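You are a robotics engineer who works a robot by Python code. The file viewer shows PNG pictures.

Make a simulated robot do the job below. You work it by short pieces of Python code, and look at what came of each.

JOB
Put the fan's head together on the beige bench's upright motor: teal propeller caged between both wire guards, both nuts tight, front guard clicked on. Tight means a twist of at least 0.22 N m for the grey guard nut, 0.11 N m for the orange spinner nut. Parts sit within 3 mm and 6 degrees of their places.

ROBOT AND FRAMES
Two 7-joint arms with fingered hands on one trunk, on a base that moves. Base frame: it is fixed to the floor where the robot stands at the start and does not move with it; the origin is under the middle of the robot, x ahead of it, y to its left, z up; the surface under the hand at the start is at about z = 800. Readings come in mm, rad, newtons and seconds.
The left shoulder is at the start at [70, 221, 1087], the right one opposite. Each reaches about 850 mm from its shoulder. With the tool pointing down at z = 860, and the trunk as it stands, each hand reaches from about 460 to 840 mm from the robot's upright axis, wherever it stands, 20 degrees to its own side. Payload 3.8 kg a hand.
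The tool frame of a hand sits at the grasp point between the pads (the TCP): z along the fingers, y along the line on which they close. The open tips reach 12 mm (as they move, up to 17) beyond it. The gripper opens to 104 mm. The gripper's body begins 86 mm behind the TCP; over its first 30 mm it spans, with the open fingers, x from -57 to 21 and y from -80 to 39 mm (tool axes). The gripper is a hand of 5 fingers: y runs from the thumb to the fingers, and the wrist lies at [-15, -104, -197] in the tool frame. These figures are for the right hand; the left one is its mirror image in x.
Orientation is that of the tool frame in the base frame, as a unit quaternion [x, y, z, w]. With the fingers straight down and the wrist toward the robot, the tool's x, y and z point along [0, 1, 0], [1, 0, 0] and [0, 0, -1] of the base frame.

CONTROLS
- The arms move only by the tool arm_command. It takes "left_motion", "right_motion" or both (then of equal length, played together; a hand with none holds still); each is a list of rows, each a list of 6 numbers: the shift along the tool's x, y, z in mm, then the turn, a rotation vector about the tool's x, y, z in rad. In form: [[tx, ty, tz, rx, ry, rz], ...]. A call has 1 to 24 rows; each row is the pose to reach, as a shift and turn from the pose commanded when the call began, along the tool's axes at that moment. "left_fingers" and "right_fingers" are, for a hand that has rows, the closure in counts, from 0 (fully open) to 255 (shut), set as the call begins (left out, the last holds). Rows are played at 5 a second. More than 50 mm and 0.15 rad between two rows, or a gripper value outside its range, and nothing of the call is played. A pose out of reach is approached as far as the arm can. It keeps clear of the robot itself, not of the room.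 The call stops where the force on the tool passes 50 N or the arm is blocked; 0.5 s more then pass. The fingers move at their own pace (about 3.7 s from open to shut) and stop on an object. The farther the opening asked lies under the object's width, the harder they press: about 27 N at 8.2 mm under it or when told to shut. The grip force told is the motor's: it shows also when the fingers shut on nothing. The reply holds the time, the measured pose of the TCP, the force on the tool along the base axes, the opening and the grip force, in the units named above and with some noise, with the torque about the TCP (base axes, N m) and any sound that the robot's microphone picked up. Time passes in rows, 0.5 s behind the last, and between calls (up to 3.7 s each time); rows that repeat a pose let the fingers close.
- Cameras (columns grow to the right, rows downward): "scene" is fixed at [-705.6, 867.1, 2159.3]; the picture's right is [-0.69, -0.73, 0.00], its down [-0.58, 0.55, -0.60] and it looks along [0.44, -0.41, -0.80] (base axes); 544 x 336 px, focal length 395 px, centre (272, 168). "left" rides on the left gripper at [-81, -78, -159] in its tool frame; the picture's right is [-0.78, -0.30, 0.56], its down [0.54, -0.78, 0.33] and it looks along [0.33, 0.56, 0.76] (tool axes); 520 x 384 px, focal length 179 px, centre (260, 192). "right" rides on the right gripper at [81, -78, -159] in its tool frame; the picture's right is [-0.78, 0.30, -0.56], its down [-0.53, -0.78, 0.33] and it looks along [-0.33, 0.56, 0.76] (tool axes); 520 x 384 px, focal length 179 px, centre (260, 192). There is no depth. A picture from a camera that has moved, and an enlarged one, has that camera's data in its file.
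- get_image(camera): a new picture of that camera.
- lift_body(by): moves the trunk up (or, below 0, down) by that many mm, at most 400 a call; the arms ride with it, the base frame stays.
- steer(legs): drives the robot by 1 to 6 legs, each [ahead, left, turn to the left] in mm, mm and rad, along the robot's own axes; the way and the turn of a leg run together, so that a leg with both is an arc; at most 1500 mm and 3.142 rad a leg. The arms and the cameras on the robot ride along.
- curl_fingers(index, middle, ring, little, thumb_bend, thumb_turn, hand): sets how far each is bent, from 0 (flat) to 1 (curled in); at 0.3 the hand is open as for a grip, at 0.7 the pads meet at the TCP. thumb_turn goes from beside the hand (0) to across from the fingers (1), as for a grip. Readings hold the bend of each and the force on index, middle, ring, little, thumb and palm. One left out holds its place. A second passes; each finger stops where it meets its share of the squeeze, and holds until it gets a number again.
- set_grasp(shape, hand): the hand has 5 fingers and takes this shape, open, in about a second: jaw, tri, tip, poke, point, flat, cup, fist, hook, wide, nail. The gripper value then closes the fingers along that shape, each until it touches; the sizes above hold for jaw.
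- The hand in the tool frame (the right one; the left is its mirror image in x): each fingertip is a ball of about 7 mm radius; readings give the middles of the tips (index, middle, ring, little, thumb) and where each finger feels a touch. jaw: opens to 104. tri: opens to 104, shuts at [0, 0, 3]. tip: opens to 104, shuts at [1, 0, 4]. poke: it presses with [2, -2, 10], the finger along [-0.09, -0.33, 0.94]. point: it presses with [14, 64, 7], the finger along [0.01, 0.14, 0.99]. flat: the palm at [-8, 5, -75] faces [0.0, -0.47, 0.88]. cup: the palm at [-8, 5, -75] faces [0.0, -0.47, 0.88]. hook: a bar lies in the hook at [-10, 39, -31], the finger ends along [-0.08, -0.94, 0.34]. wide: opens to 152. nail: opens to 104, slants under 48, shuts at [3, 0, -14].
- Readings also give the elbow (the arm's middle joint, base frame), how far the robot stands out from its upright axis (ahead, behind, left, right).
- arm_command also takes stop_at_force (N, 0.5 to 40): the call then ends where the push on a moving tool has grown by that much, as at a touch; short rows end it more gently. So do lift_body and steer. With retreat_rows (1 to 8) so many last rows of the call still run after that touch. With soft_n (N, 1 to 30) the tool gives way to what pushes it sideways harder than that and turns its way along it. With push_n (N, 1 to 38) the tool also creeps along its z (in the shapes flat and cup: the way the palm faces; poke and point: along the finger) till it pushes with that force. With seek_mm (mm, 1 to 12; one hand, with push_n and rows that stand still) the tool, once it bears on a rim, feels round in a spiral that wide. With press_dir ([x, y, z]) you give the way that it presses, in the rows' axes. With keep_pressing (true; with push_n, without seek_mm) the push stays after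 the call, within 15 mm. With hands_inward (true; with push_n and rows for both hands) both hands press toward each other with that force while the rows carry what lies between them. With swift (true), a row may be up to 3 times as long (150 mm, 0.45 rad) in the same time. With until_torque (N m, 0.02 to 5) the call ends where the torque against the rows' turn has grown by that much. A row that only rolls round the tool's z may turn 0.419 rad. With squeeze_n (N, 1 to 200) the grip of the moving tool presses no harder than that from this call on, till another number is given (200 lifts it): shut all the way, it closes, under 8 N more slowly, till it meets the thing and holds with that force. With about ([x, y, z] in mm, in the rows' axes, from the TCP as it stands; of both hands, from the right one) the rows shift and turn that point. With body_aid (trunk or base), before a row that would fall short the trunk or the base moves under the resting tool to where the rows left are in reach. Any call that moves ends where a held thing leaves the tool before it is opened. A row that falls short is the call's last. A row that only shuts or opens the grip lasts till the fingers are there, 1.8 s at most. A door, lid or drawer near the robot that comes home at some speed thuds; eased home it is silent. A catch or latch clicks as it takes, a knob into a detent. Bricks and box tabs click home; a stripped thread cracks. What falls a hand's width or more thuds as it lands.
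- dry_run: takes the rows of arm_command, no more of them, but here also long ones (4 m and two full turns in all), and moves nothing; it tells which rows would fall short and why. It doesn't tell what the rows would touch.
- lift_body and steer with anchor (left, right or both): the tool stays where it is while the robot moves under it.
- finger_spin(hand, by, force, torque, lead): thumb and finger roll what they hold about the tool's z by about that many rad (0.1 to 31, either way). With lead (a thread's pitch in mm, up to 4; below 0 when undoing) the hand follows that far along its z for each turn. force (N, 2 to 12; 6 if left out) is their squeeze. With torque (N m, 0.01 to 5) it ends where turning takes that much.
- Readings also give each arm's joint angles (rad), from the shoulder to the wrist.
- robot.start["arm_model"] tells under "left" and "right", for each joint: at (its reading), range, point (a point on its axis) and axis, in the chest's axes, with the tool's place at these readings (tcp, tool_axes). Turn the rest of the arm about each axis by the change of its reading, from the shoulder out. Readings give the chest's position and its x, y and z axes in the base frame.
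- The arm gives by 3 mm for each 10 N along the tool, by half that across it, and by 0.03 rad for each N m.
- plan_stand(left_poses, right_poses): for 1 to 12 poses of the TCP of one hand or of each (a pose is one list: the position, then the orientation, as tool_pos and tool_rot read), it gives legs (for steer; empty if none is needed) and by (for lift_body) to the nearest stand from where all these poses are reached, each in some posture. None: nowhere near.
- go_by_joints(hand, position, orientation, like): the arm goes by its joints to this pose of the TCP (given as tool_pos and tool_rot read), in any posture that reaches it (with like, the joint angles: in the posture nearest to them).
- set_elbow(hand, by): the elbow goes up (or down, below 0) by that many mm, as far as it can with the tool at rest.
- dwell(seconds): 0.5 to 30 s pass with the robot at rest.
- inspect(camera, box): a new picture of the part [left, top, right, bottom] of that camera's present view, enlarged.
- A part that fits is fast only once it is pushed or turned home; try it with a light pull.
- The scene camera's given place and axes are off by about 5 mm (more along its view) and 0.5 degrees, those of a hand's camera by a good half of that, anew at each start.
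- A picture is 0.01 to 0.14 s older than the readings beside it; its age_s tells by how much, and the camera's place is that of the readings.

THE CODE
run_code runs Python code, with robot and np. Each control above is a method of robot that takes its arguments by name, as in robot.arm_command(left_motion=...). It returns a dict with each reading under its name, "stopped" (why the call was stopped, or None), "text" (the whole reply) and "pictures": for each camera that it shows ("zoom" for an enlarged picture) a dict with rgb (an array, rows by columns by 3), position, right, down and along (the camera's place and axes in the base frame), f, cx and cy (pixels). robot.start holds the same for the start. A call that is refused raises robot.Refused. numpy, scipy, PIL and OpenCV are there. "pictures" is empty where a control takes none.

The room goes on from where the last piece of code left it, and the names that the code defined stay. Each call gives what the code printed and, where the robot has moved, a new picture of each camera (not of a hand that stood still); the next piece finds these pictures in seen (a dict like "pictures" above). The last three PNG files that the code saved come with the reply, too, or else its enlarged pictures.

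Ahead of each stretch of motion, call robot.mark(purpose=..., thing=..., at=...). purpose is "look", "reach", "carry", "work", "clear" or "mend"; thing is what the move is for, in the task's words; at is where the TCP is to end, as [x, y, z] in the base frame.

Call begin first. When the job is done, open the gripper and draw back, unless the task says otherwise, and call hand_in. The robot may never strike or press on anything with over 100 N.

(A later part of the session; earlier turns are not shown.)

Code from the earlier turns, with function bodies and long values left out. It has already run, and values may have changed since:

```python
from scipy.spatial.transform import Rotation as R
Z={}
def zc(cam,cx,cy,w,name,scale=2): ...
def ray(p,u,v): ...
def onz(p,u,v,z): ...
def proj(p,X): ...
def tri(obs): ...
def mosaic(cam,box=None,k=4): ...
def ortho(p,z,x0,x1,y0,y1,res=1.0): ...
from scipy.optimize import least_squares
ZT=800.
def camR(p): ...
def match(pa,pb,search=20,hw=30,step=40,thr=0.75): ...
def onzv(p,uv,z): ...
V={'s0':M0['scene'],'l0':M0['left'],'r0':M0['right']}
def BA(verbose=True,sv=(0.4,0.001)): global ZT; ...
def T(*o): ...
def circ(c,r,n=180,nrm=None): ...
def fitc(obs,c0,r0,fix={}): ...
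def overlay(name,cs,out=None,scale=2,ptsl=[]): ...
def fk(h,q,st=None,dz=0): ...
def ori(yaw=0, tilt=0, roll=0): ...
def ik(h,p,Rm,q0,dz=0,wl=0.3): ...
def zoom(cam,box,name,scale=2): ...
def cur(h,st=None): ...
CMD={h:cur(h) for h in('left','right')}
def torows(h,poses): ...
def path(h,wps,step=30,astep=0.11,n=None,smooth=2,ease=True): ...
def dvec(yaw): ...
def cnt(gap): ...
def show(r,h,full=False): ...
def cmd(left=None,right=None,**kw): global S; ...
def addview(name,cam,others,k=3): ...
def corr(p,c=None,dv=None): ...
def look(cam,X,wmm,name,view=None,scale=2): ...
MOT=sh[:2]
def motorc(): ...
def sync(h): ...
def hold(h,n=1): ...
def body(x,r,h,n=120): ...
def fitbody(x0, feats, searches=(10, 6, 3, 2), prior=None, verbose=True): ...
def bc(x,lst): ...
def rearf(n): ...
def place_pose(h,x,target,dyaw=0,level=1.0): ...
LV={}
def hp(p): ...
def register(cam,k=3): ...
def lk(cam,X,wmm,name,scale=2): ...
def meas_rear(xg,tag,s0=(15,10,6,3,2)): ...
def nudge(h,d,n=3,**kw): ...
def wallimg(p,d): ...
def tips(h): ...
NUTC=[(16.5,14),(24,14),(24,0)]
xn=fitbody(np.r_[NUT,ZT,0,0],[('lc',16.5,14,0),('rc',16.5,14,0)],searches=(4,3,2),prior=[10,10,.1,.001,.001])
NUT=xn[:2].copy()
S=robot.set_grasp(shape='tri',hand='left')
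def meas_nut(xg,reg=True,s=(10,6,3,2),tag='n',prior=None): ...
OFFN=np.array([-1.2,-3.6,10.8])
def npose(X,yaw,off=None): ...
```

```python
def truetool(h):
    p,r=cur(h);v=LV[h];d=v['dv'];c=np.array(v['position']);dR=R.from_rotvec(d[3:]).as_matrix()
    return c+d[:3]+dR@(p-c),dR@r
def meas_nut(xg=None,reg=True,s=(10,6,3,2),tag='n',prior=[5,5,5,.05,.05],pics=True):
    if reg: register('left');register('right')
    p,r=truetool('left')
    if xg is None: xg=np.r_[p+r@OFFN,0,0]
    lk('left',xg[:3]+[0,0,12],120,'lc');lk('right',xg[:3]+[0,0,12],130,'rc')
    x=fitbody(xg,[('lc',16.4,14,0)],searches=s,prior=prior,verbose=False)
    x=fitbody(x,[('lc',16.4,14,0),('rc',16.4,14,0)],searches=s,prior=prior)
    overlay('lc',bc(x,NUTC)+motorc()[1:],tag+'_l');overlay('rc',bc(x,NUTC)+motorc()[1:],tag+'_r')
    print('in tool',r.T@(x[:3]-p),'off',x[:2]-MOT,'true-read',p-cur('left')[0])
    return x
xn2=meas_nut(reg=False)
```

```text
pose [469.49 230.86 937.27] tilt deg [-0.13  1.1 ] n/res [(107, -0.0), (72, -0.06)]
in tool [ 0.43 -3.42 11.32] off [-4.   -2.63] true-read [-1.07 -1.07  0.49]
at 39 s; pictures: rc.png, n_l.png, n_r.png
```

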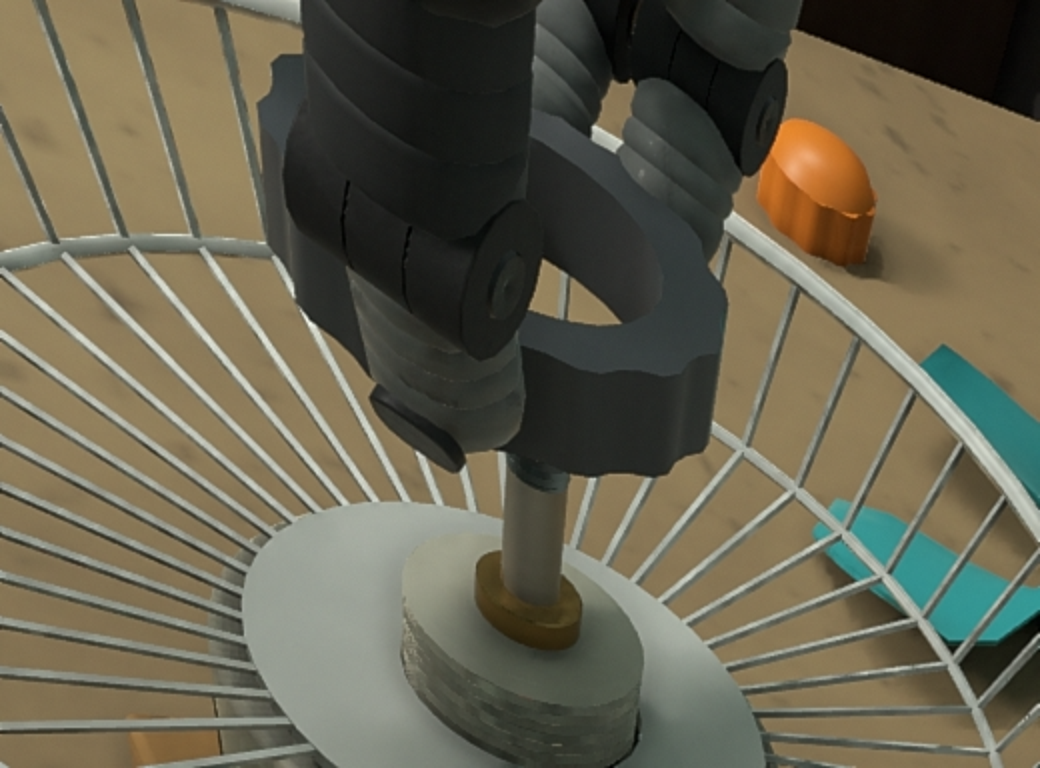

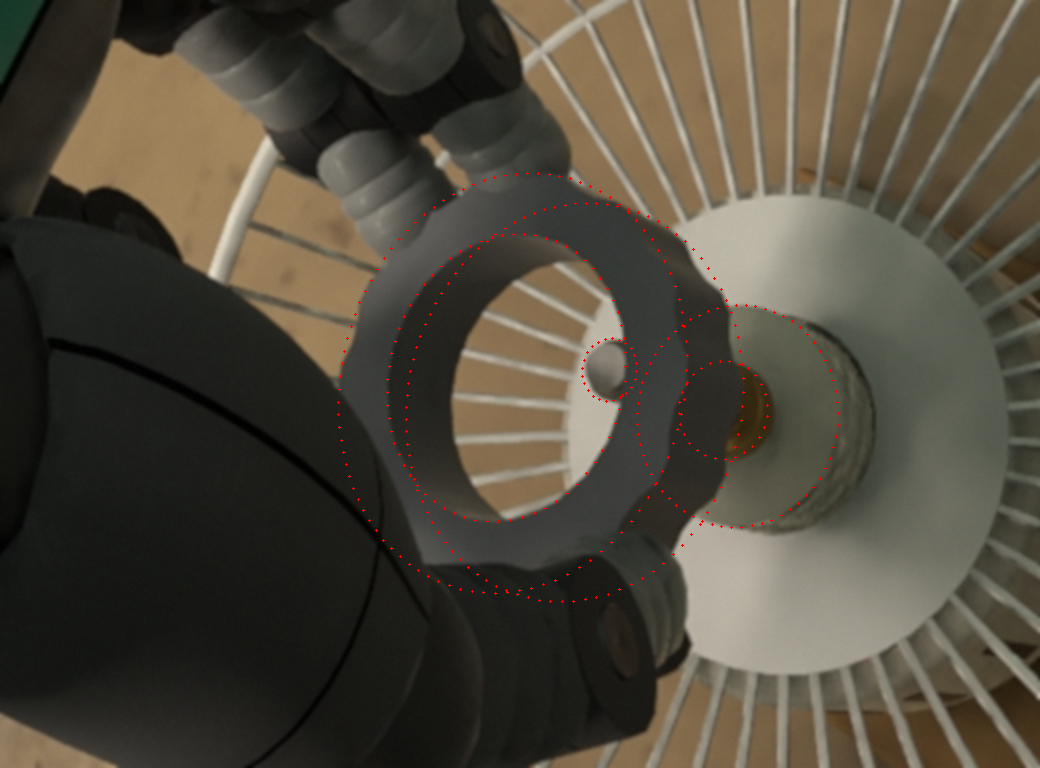

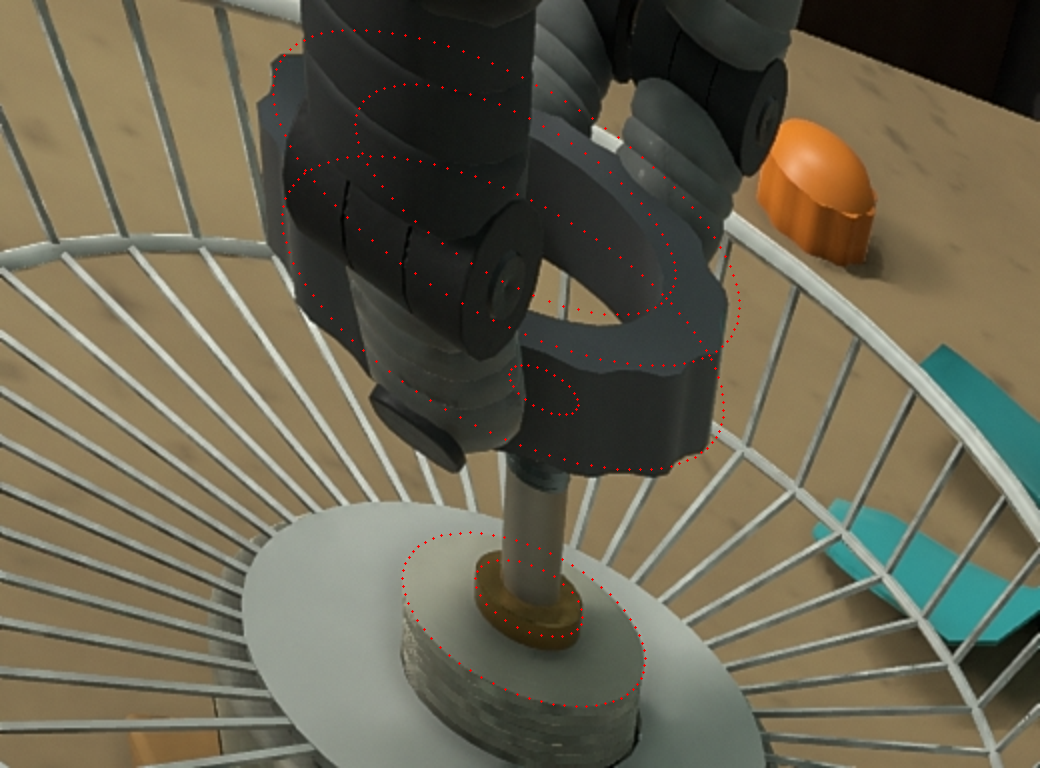

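```python
def fitpts(x0,obs,prior=[20,20,20,.3,.3]):
    def f(y):
        o=[]
        for n,r,h,uv in obs:
            C=proj(corr(Z[n]),body(y,r,h,720));tg=np.roll(C,-1,0)-np.roll(C,1,0);tg/=np.linalg.norm(tg,axis=1,keepdims=True)
            for q in np.array(uv,float)/2:
                i=np.linalg.norm(C-q,axis=1).argmin();d=q-C[i];o.append(d[0]*tg[i,1]-d[1]*tg[i,0])
        return np.r_[o,(y-x0)/np.array(prior)]
    s=least_squares(f,x0,x_scale=[1,1,1,.02,.02]);print('fitpts',s.x[:3],np.degrees(s.x[3:]),'maxres',np.abs(s.fun[:-5]).max().round(2));return s.x
xn2=fitpts(xn2,[('rc',16.4,14,[(535,140),(600,192),(645,245),(662,290),(645,318),(600,325),(530,315)]),('rc',16.4,0,[(535,255),(590,290),(620,320)]),
 ('lc',16.4,14,[(515,235),(440,268),(389,390),(420,485),(495,521),(575,485),(626,365),(600,277)]),('lc',16.4,0,[(570,262),(490,305),(453,410),(470,480)])])
xn2=fitbody(xn2,[('lc',16.4,14,0),('rc',16.4,14,0,[(-75,60)]),('lc',16.4,0,0,[(40,170)]),('rc',16.4,0,0,[(30,65)])],searches=(3,2),prior=[2,2,2,.05,.05])
overlay('lc',bc(xn2,NUTC+[(16.4,0)]));overlay('rc',bc(xn2,NUTC+[(16.4,0)]))
p,r=truetool('left');print(r.T@(xn2[:3]-p),xn2[:2]-MOT,r[:,2])
```

```text
fitpts [468.73 233.22 933.9 ] [ 0.1  -0.17] maxres 1.97
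pose [468.72 232.81 934.56] tilt deg [ 0.49 -0.02] n/res [(104, -0.44), (42, 0.37), (43, 0.01), (12, 0.51)]
[ 2.08 -2.13 14.02] [-4.77 -0.69] [ 0. -0. -1.]
at 39 s; pictures: ov_lc.png, ov_rc.png
```

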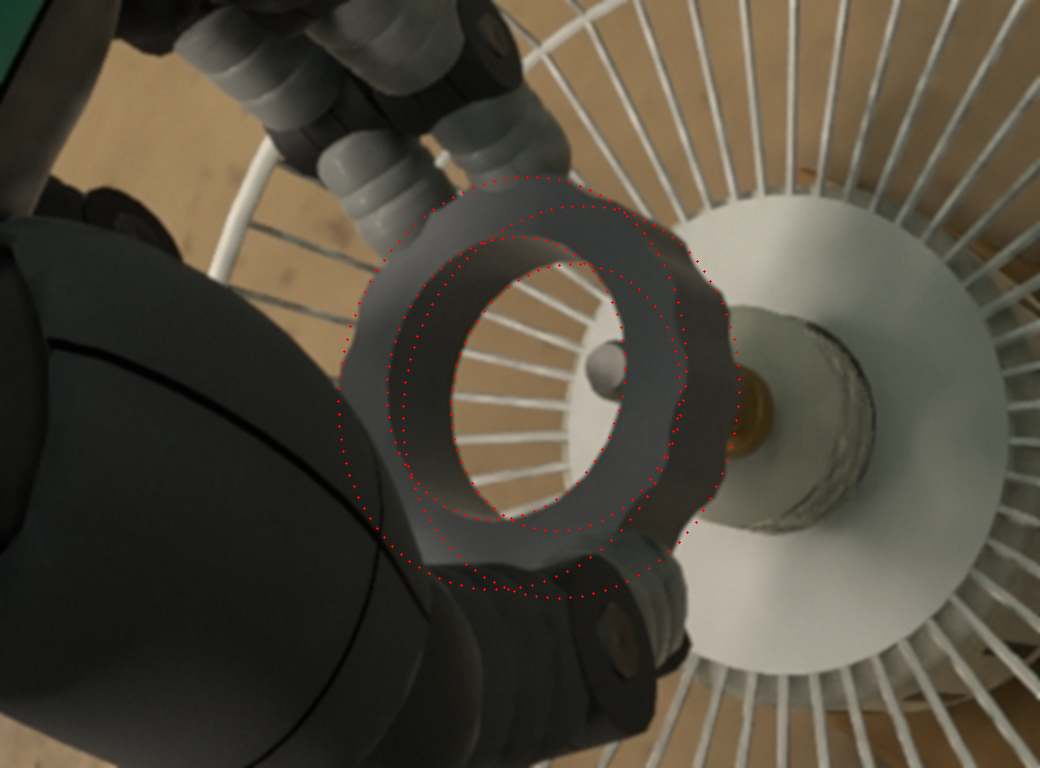

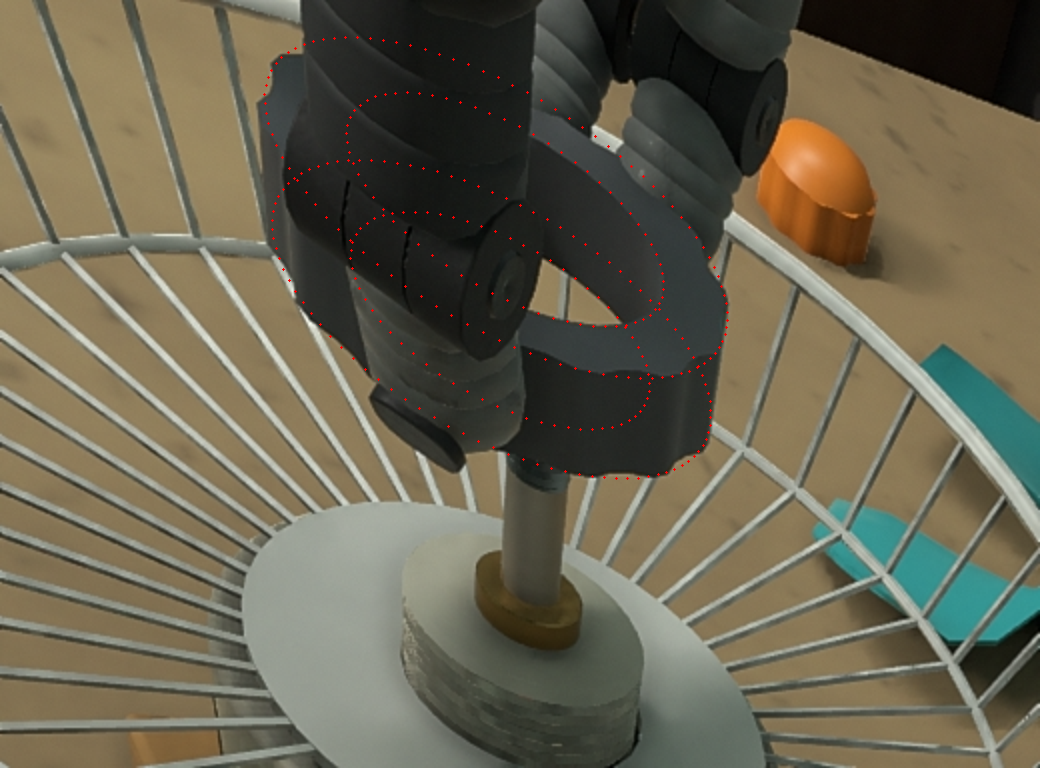

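```python
def meas_nut(xg=None,reg=True,s=(10,6,3,2),tag='n',prior=[5,5,5,.05,.05],rm=[(-75,60)]):
    if reg: register('left');register('right')
    p,r=truetool('left')
    if xg is None: xg=np.r_[p+r@OFFN,0,0]
    lk('left',xg[:3]+[0,0,12],120,'lc');lk('right',xg[:3]+[0,0,12],130,'rc')
    x=fitbody(xg,[('lc',16.45,14,0)],searches=s,prior=prior)
    x=fitbody(x,[('lc',16.45,14,0),('rc',16.45,14,0,rm)],searches=s[1:],prior=prior)
    overlay('lc',bc(x,NUTC)+motorc()[1:],tag+'_l');overlay('rc',bc(x,NUTC)+motorc()[1:],tag+'_r')
    print('in tool',r.T@(x[:3]-p),'off',x[:2]-MOT,'true tool',p)
    return x
CAMT={}
for h,n in(('left','l0'),('right','r0')):
    p,r=cur(h,robot.start);CAMT[h]=(r.T@(np.array(V[n]['position'])-p),r.T@camR(V[n]))
def readtool(h,v=None):
    v=v or robot.get_image(camera=h)['pictures'][h]
    r=camR(v)@CAMT[h][1].T;return np.array(v['position'])-r@CAMT[h][0],r
def truetool(h):
    v=LV[h];p,r=readtool(h,v);d=v['dv'];c=np.array(v['position']);dR=R.from_rotvec(d[3:]).as_matrix()
    return c+d[:3]+dR@(p-c),dR@r
print(readtool('left')[0],cur('left')[0])
g=robot.get_image(camera='left');print(g.keys(),g['pictures']['left']['age_s'])
xn2=meas_nut()
```

```text
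[471.39 235.58 947.52] [472.6 234.7 948.1]
dict_keys(['stopped', 'text', 'taken', 'pictures']) 0.119
reg left 191 [-1.03 -0.9   0.64] [-0.05  0.03 -0.01] res 0.13
reg right 333 [-1.23  0.45 -1.39] [0.04 0.08 0.07] res 0.13
pose [469.38 231.01 937.08] tilt deg [-0.1   1.32] n/res [(105, -0.0)]
pose [468.62 232.75 934.7 ] tilt deg [0.79 0.21] n/res [(106, -0.25), (41, 0.31)]
in tool [ 0.58 -2.43 13.38] off [-4.87 -0.75] true tool [470.29 234.54 948.09]
at 39 s; pictures: rc.png, n_l.png, n_r.png
```

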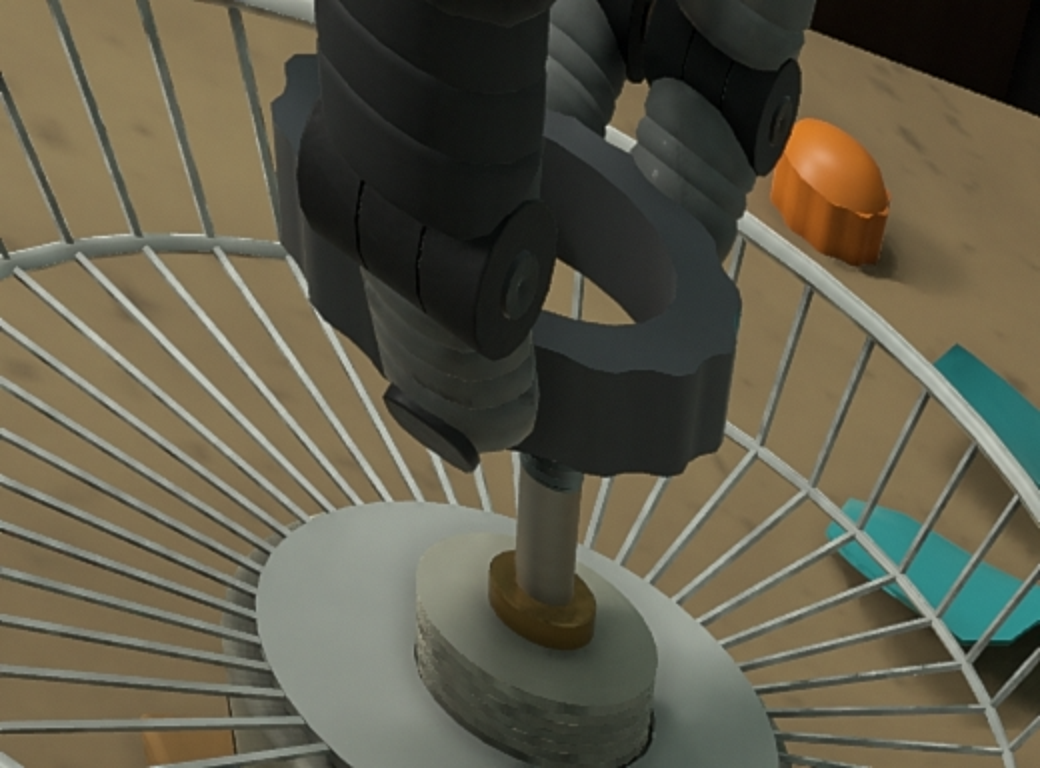

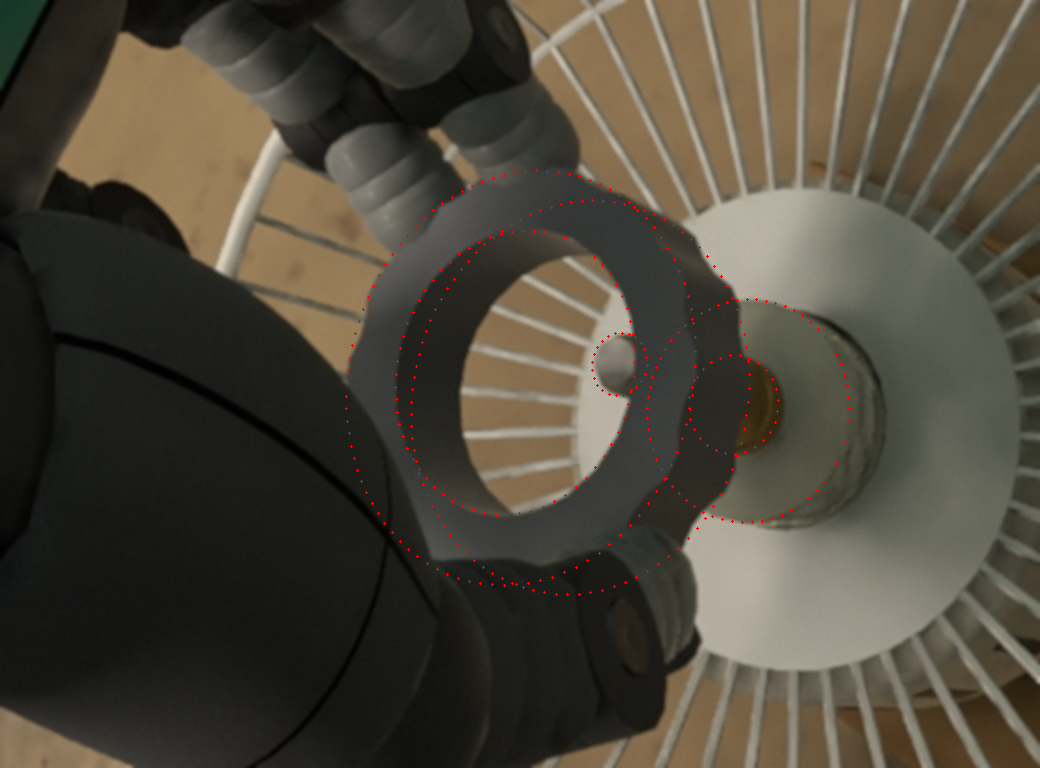

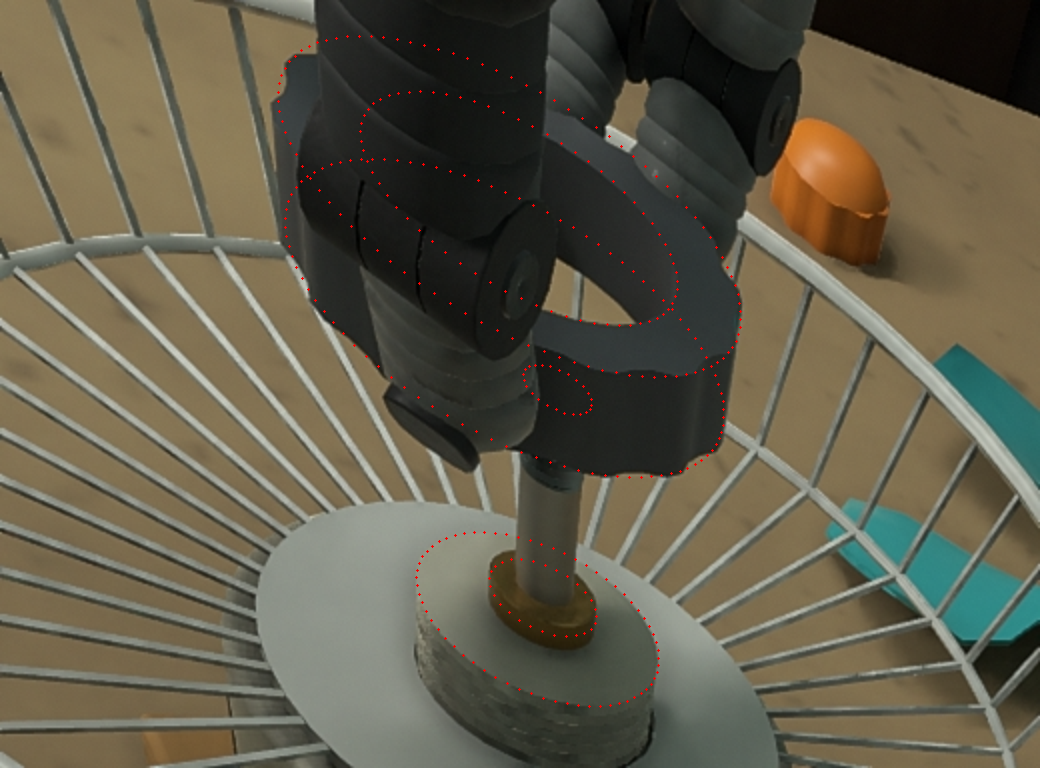

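```python
sync('left');p,r=CMD['left']
cmd(left=path('left',[(p+[4.6,1.3,-15],r),(p+[4.6,1.3,-43.5],r)],n=7))
OFFN=np.array([0.,-2.8,12.5])
xn3=meas_nut()
```

```text
left t 40.6 stopped None pos [477.9 236.4 903.5] err [ 0.7  0.4 -1.1] [ 0.03  0.11 -0.  ]
  F [0.6, -0.1, -0.6] T [-0.02, 0.02, 0.02] gap 38.4 grip 8.3 ff [3.9, 5.2, 0.0, 0.1, 8.2, 0.1]
  tips [[-9.7, 23.7, 3.3], [9.2, 25.6, 4.0], [25.2, -5.0, -65.5], [37.1, -5.8, -69.5], [-0.9, -31.8, 3.6]] q [-0.597, 2.375, 0.785, 2.15, 1.396, -1.532, 2.271] elbow [247.3, 410.4, 1229.4] chest [31.0, 0.2, 1096.7]
  * left_touch : [[-6.3, 19.9, 3.4], [8.1, 19.8, 4.5], None, None, [0.3, -24.8, 3.1]]
  * left joints allow a turn about the tool's z of : [4.887, -1.047]
reg left 175 [-1.   -0.94 -0.61] [0.03 0.07 0.03] res 0.14
reg right 337 [-1.25  0.69 -1.33] [0.02 0.07 0.08] res 0.13
pose [474.31 232.27 892.89] tilt deg [0.01 1.74] n/res [(97, 0.01)]
pose [473.67 234.07 890.59] tilt deg [0.61 0.34] n/res [(97, -0.22), (43, 0.22)]
in tool [ 0.5  -2.34 13.35] off [0.18 0.57] true tool [475.24 235.82 903.94]
at 41 s; pictures: scene, left, rc.png, n_l.png, n_r.png
```

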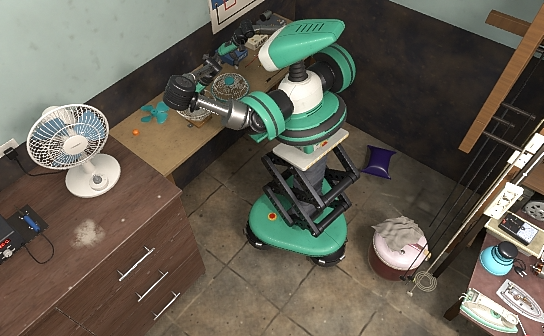

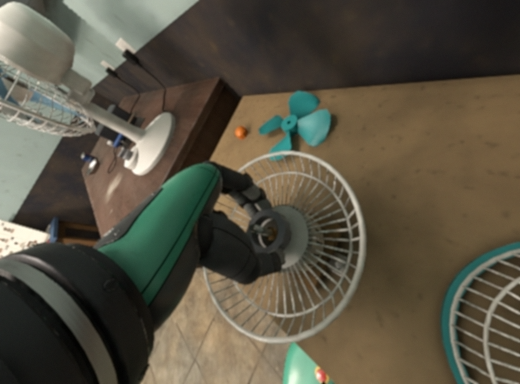

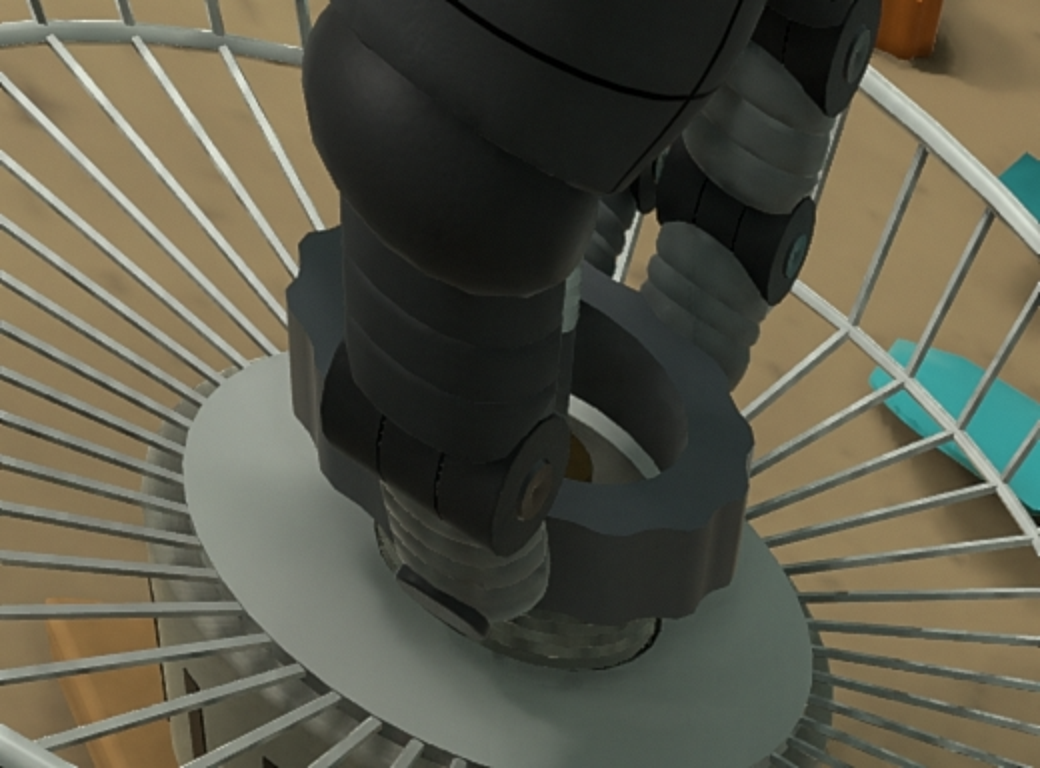

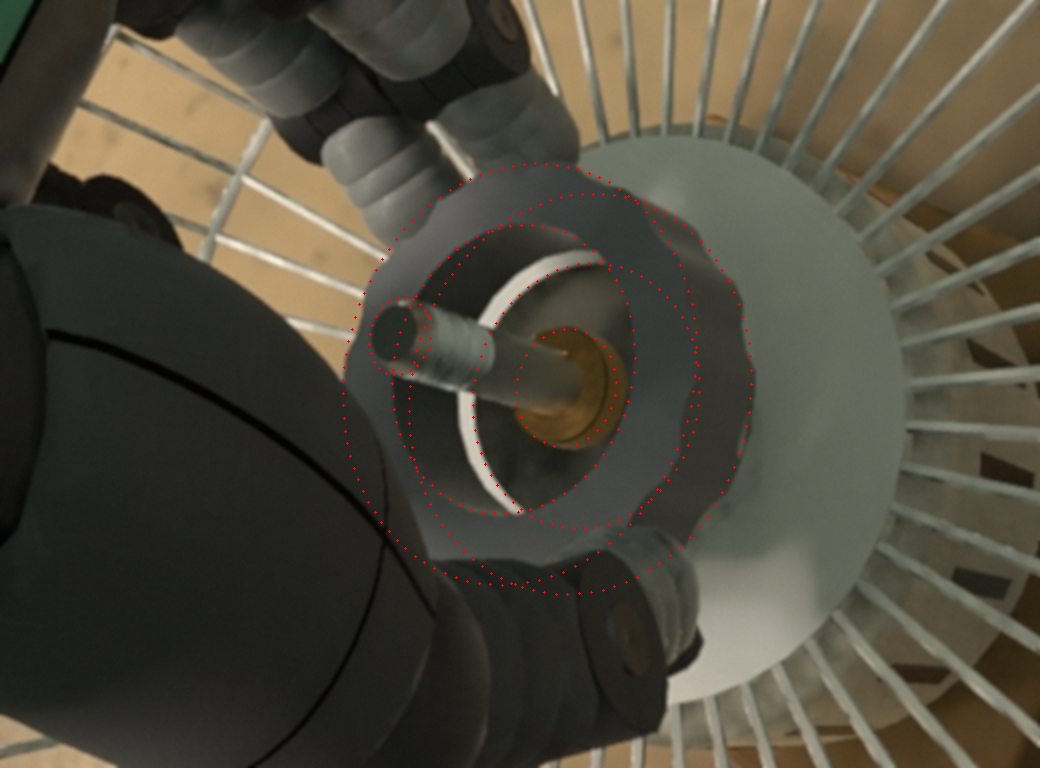

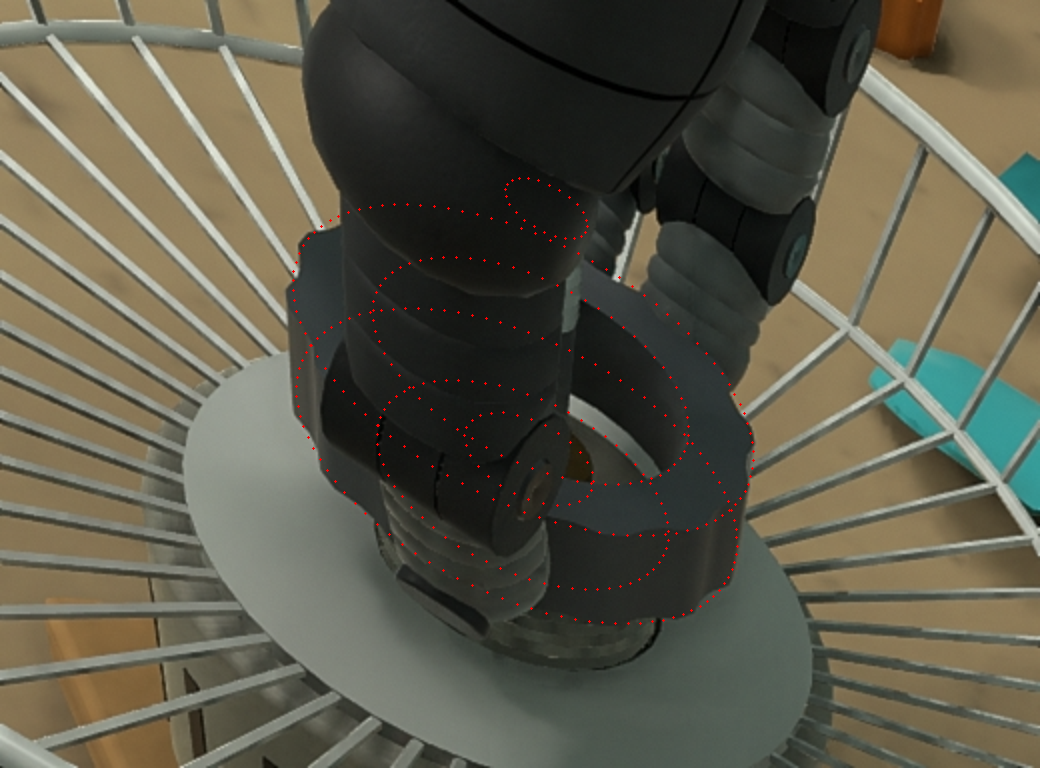

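```python
sync('left');p,r=CMD['left']
cmd(left=[(p+[-0.3,-0.1,-d],r) for d in np.arange(1,17,1.0)],stop_at_force=2.5)
OFFN=np.array([0.3,-2.5,12.5])
xn4=meas_nut()
```

```text
left t 43.5 stopped stopped in row 12 (left hand): the force on the tool changed by as much as was asked; the commanded pose now lies on the row's line, as far along as the tool got pos [478.  237.4 893. ] err [0.4 1.1 5.5] [ 0.08 -0.14  0.  ]
  F [1.0, -1.8, 0.0] T [0.06, -0.01, -0.04] gap 38.2 grip 10.2 ff [4.3, 5.6, 0.0, 0.1, 10.1, 0.0]
  tips [[-8.3, 23.7, 3.9], [9.2, 25.6, 4.0], [25.2, -5.0, -65.5], [37.1, -5.8, -69.5], [-0.9, -31.8, 3.6]] q [-0.614, 2.382, 0.773, 2.154, 1.375, -1.517, 2.292] elbow [252.9, 406.8, 1225.6] chest [31.2, -0.1, 1096.6]
  * left_touch : [[-6.1, 19.0, 3.7], [8.0, 20.0, 4.7], None, None, [-0.6, -24.4, 3.7]]
  * left joints allow a turn about the tool's z of : [4.887, -1.047]
  * stopped in row 12 (left hand) : the force on the tool changed by as much as was asked; the commanded pose now lies on the row's line, as far along as the tool got
reg left 174 [-0.21 -1.05 -0.73] [ 0.08 -0.   -0.05] res 0.13
reg right 334 [-1.21  0.58 -1.28] [0.03 0.08 0.08] res 0.14
pose [473.7  232.78 881.62] tilt deg [ 0.37 -0.29] n/res [(95, 0.03)]
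pose [473.32 233.82 880.32] tilt deg [ 0.76 -1.13] n/res [(99, -0.15), (41, 0.13)]
in tool [ 0.58 -2.38 13.49] off [-0.17  0.33] true tool [474.96 235.55 893.83]
at 43 s; pictures: scene, left, rc.png, n_l.png, n_r.png
```

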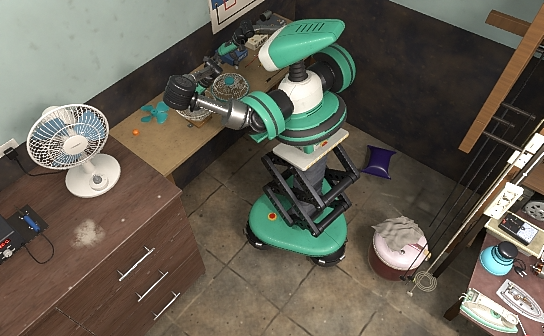

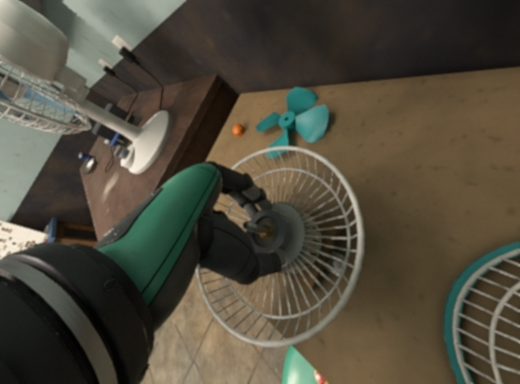

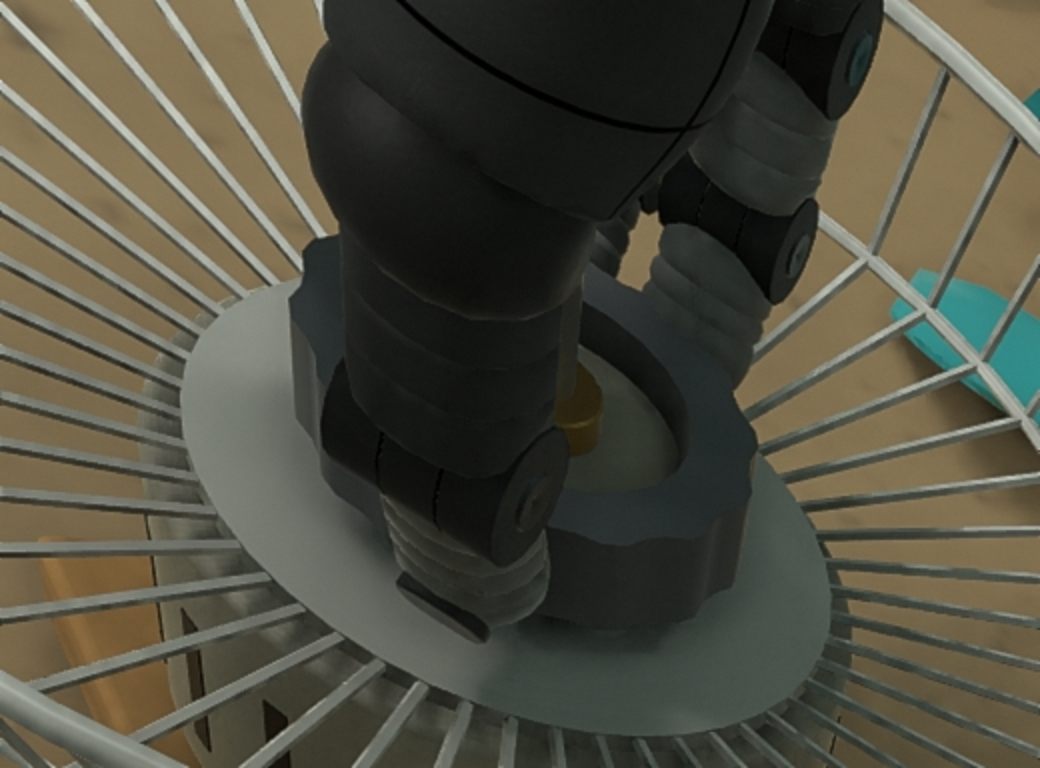

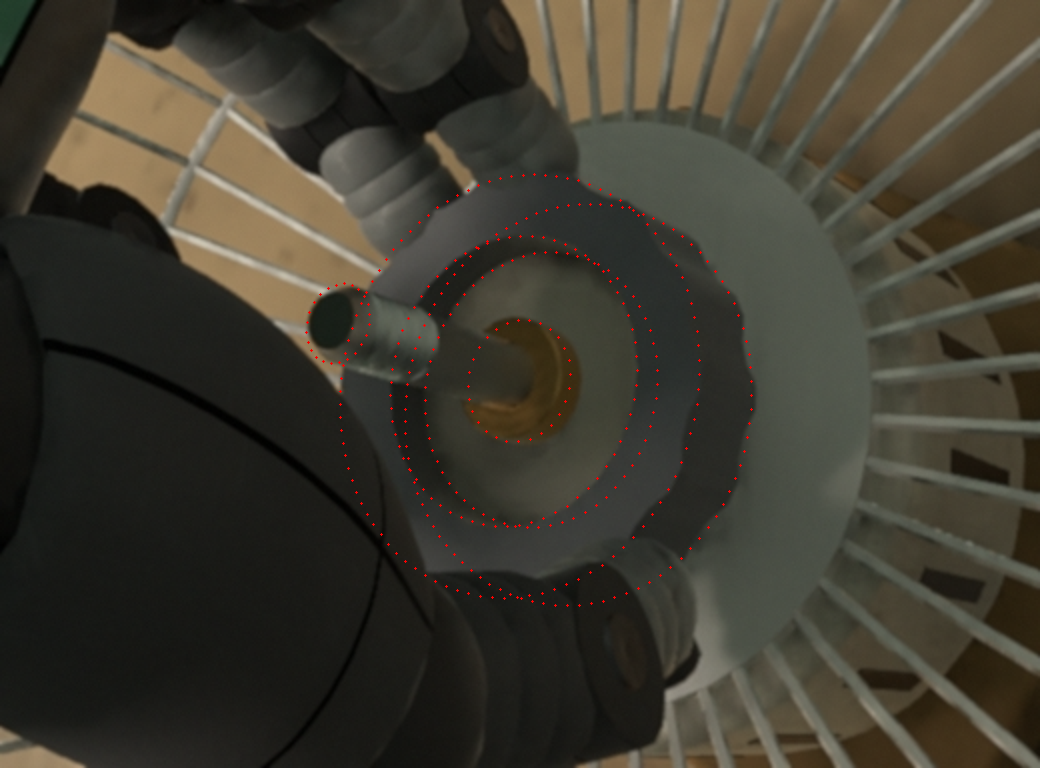

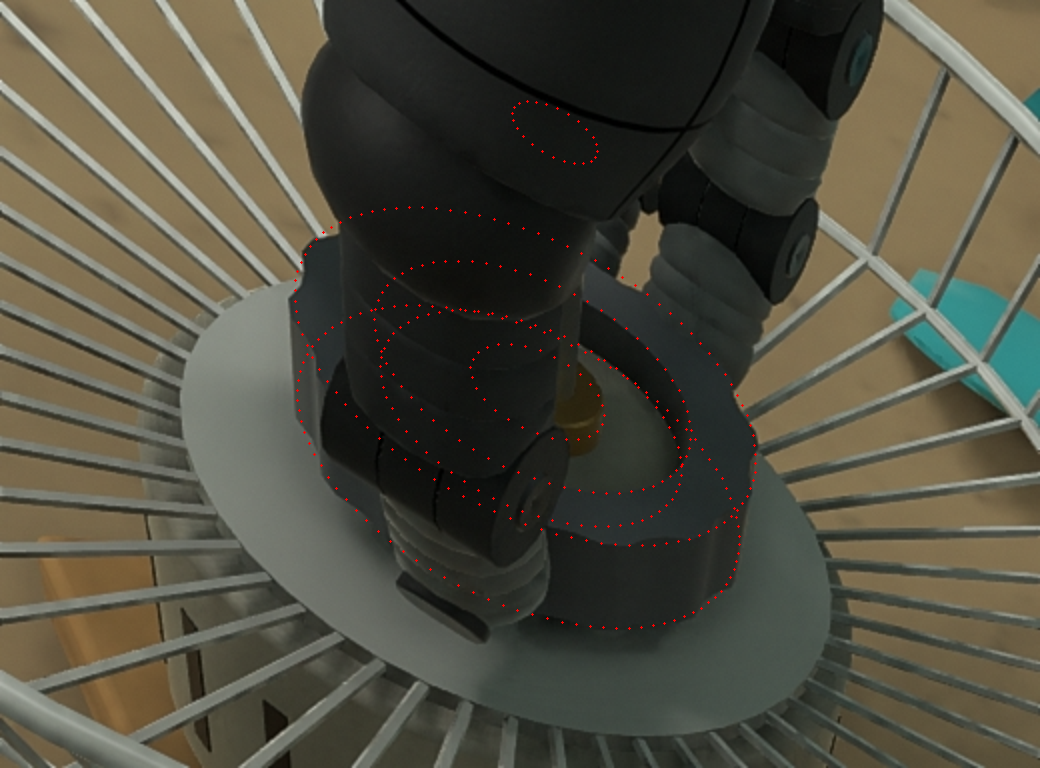

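```python
def yaw_of(h):
    r=cur(h)[1];return np.degrees(np.arctan2(r[1,1],r[0,1]))
def turn(h,ang,step=0.25,about=(0.4,-2.5,0),shift=(0,0,0),**kw):
    global S
    n=max(1,int(np.ceil(abs(ang)/step)));r0=cur(h)[1];sh=r0.T@np.array(shift,float)
    rows=[[float(v) for v in np.r_[sh*(i+1)/n,0,0,ang*(i+1)/n]] for i in range(n)]
    a={h+'_motion':rows}
    if about is not None: a['about']=[float(v) for v in about]
    S=robot.arm_command(**a,**kw);sync(h);show(S,h)
    p,r=cur(h);print('  yaw',round(yaw_of(h),1),'axis at',p+r@np.array(about if about is not None else (0,0,0)),'tool z',r[:,2].round(3))
    return S
robot.mark(purpose='work',thing='grey guard nut',at=[float(MOT[0]),float(MOT[1]),887.])
turn('left',1.57,push_n=3,until_torque=0.25)
register('left');print(truetool('left')[0],readtool('left')[0])
```

```text
left t 45.3 stopped None pos [476.8 231.6 892.1] err [0. 0. 0.] [0. 0. 0.]
  F [-2.9, 0.1, 2.9] T [-0.07, -0.04, 0.04] gap 38.2 grip 11.7 ff [5.1, 6.4, 0.0, 0.0, 12.7, 0.0]
  tips [[-8.3, 23.7, 3.9], [8.6, 25.1, 2.9], [25.2, -5.0, -65.5], [37.1, -5.8, -69.5], [-0.9, -31.8, 3.6]] q [-0.351, 1.838, 0.497, 2.218, 1.471, -0.754, 0.368] elbow [139.4, 499.7, 1148.9] chest [31.0, 0.4, 1096.7]
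  * left_touch : [[-6.6, 19.4, 3.7], [7.8, 20.5, 3.1], None, None, [-1.2, -25.8, 3.6]]
  * left joints allow a turn about the tool's z of : [3.316, -2.618]
  yaw -29.7 axis at [474.83 233.19 892.1 ] tool z [ 0.01  0.01 -1.  ]
reg left 310 [ 0.45 -0.05  0.19] [ 0.05 -0.01  0.44] res 0.15
[475.91 232.37 892.67] [475.69 231.44 892.43]
at 45 s; pictures: scene, left, 471_zoom.png, 472_zoom.png, 473_zoom.png
```

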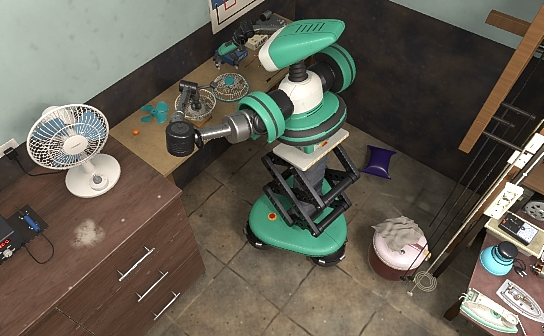

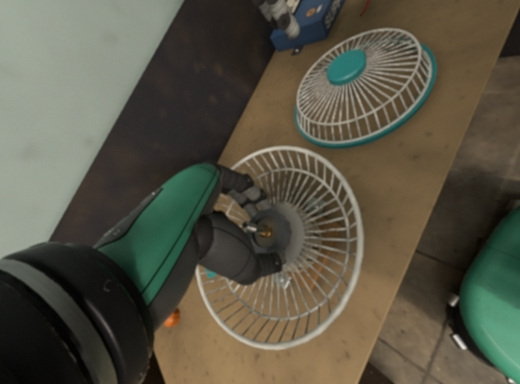

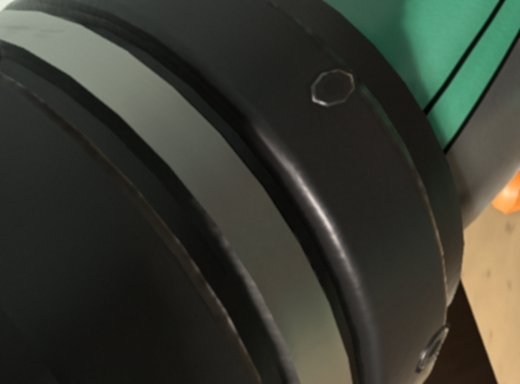

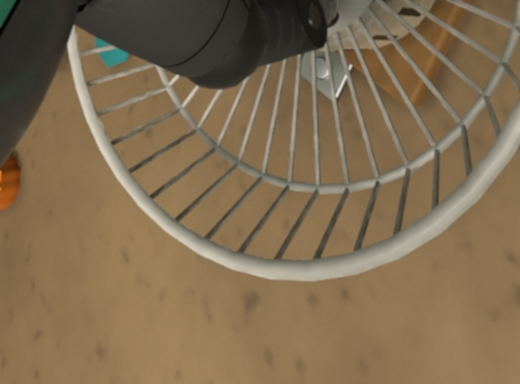

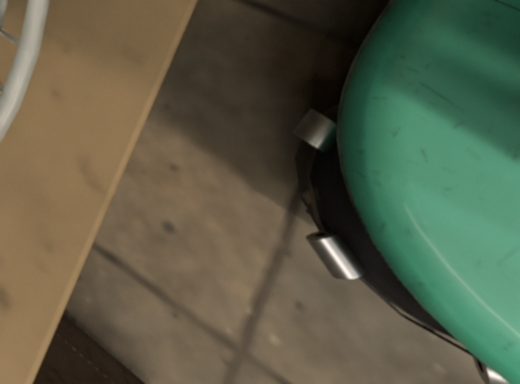

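```python
turn('left',1.35,push_n=3,until_torque=0.25,shift=(-0.7,0,0))
def meas_axis(z0,r,h,cams=('left','right'),w=110,model=NUTC,masks={},s=(8,5,3,2),kind=0):
    for c in cams: register(c)
    xg=np.r_[MOT,z0,0,0];out=[]
    for c in cams:
        n=c[0]+'c';lk(c,xg[:3]+[0,0,h],w,n)
        x=fitbody(xg,[(n,r,h,kind,masks.get(c,[(0,360)]))],searches=s,prior=[.03,.03,10,.01,.01]);out.append(x)
    for c,x in zip(cams,out): overlay(c[0]+'c',bc(x,model))
    return out
o=meas_axis(879,16.55,14)
```

```text
left t 47.0 stopped None pos [472.1 232.4 890.6] err [0. 0. 0.] [0. 0. 0.]
  F [-2.7, 1.4, 2.7] T [-0.02, 0.02, 0.03] gap 38.7 grip 12.3 ff [5.3, 7.0, 0.1, 0.0, 12.3, 0.1]
  tips [[-9.0, 24.1, 4.2], [7.6, 25.5, 2.9], [25.2, -5.0, -65.5], [37.1, -5.8, -69.5], [-0.9, -31.8, 3.6]] q [-0.798, 2.108, 0.855, 1.682, 2.489, -1.237, -1.546] elbow [220.7, 461.7, 1161.4] chest [30.9, 0.9, 1096.7]
  * left_touch : [[-7.3, 19.3, 3.5], [7.8, 20.3, 2.6], None, None, [0.0, -25.9, 3.3]]
  * left joints allow a turn about the tool's z of : [1.92, -3.84]
  yaw -106.9 axis at [473.21 234.68 890.62] tool z [ 0.01  0.   -1.  ]
reg left 26 [ 0.22 -1.56  0.41] [-0.11  0.05  0.02] res 0.09
reg right 277 [-0.15 -0.96 -0.78] [ 0.06  0.02 -0.02] res 0.12
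pose [473.47 233.49 878.94] tilt deg [-0.9   0.61] n/res [(95, -0.0)]
pose [473.48 233.5  877.14] tilt deg [-0.33 -0.04] n/res [(68, 0.07)]
at 47 s; pictures: scene, left, rc.png, ov_lc.png, ov_rc.png
```

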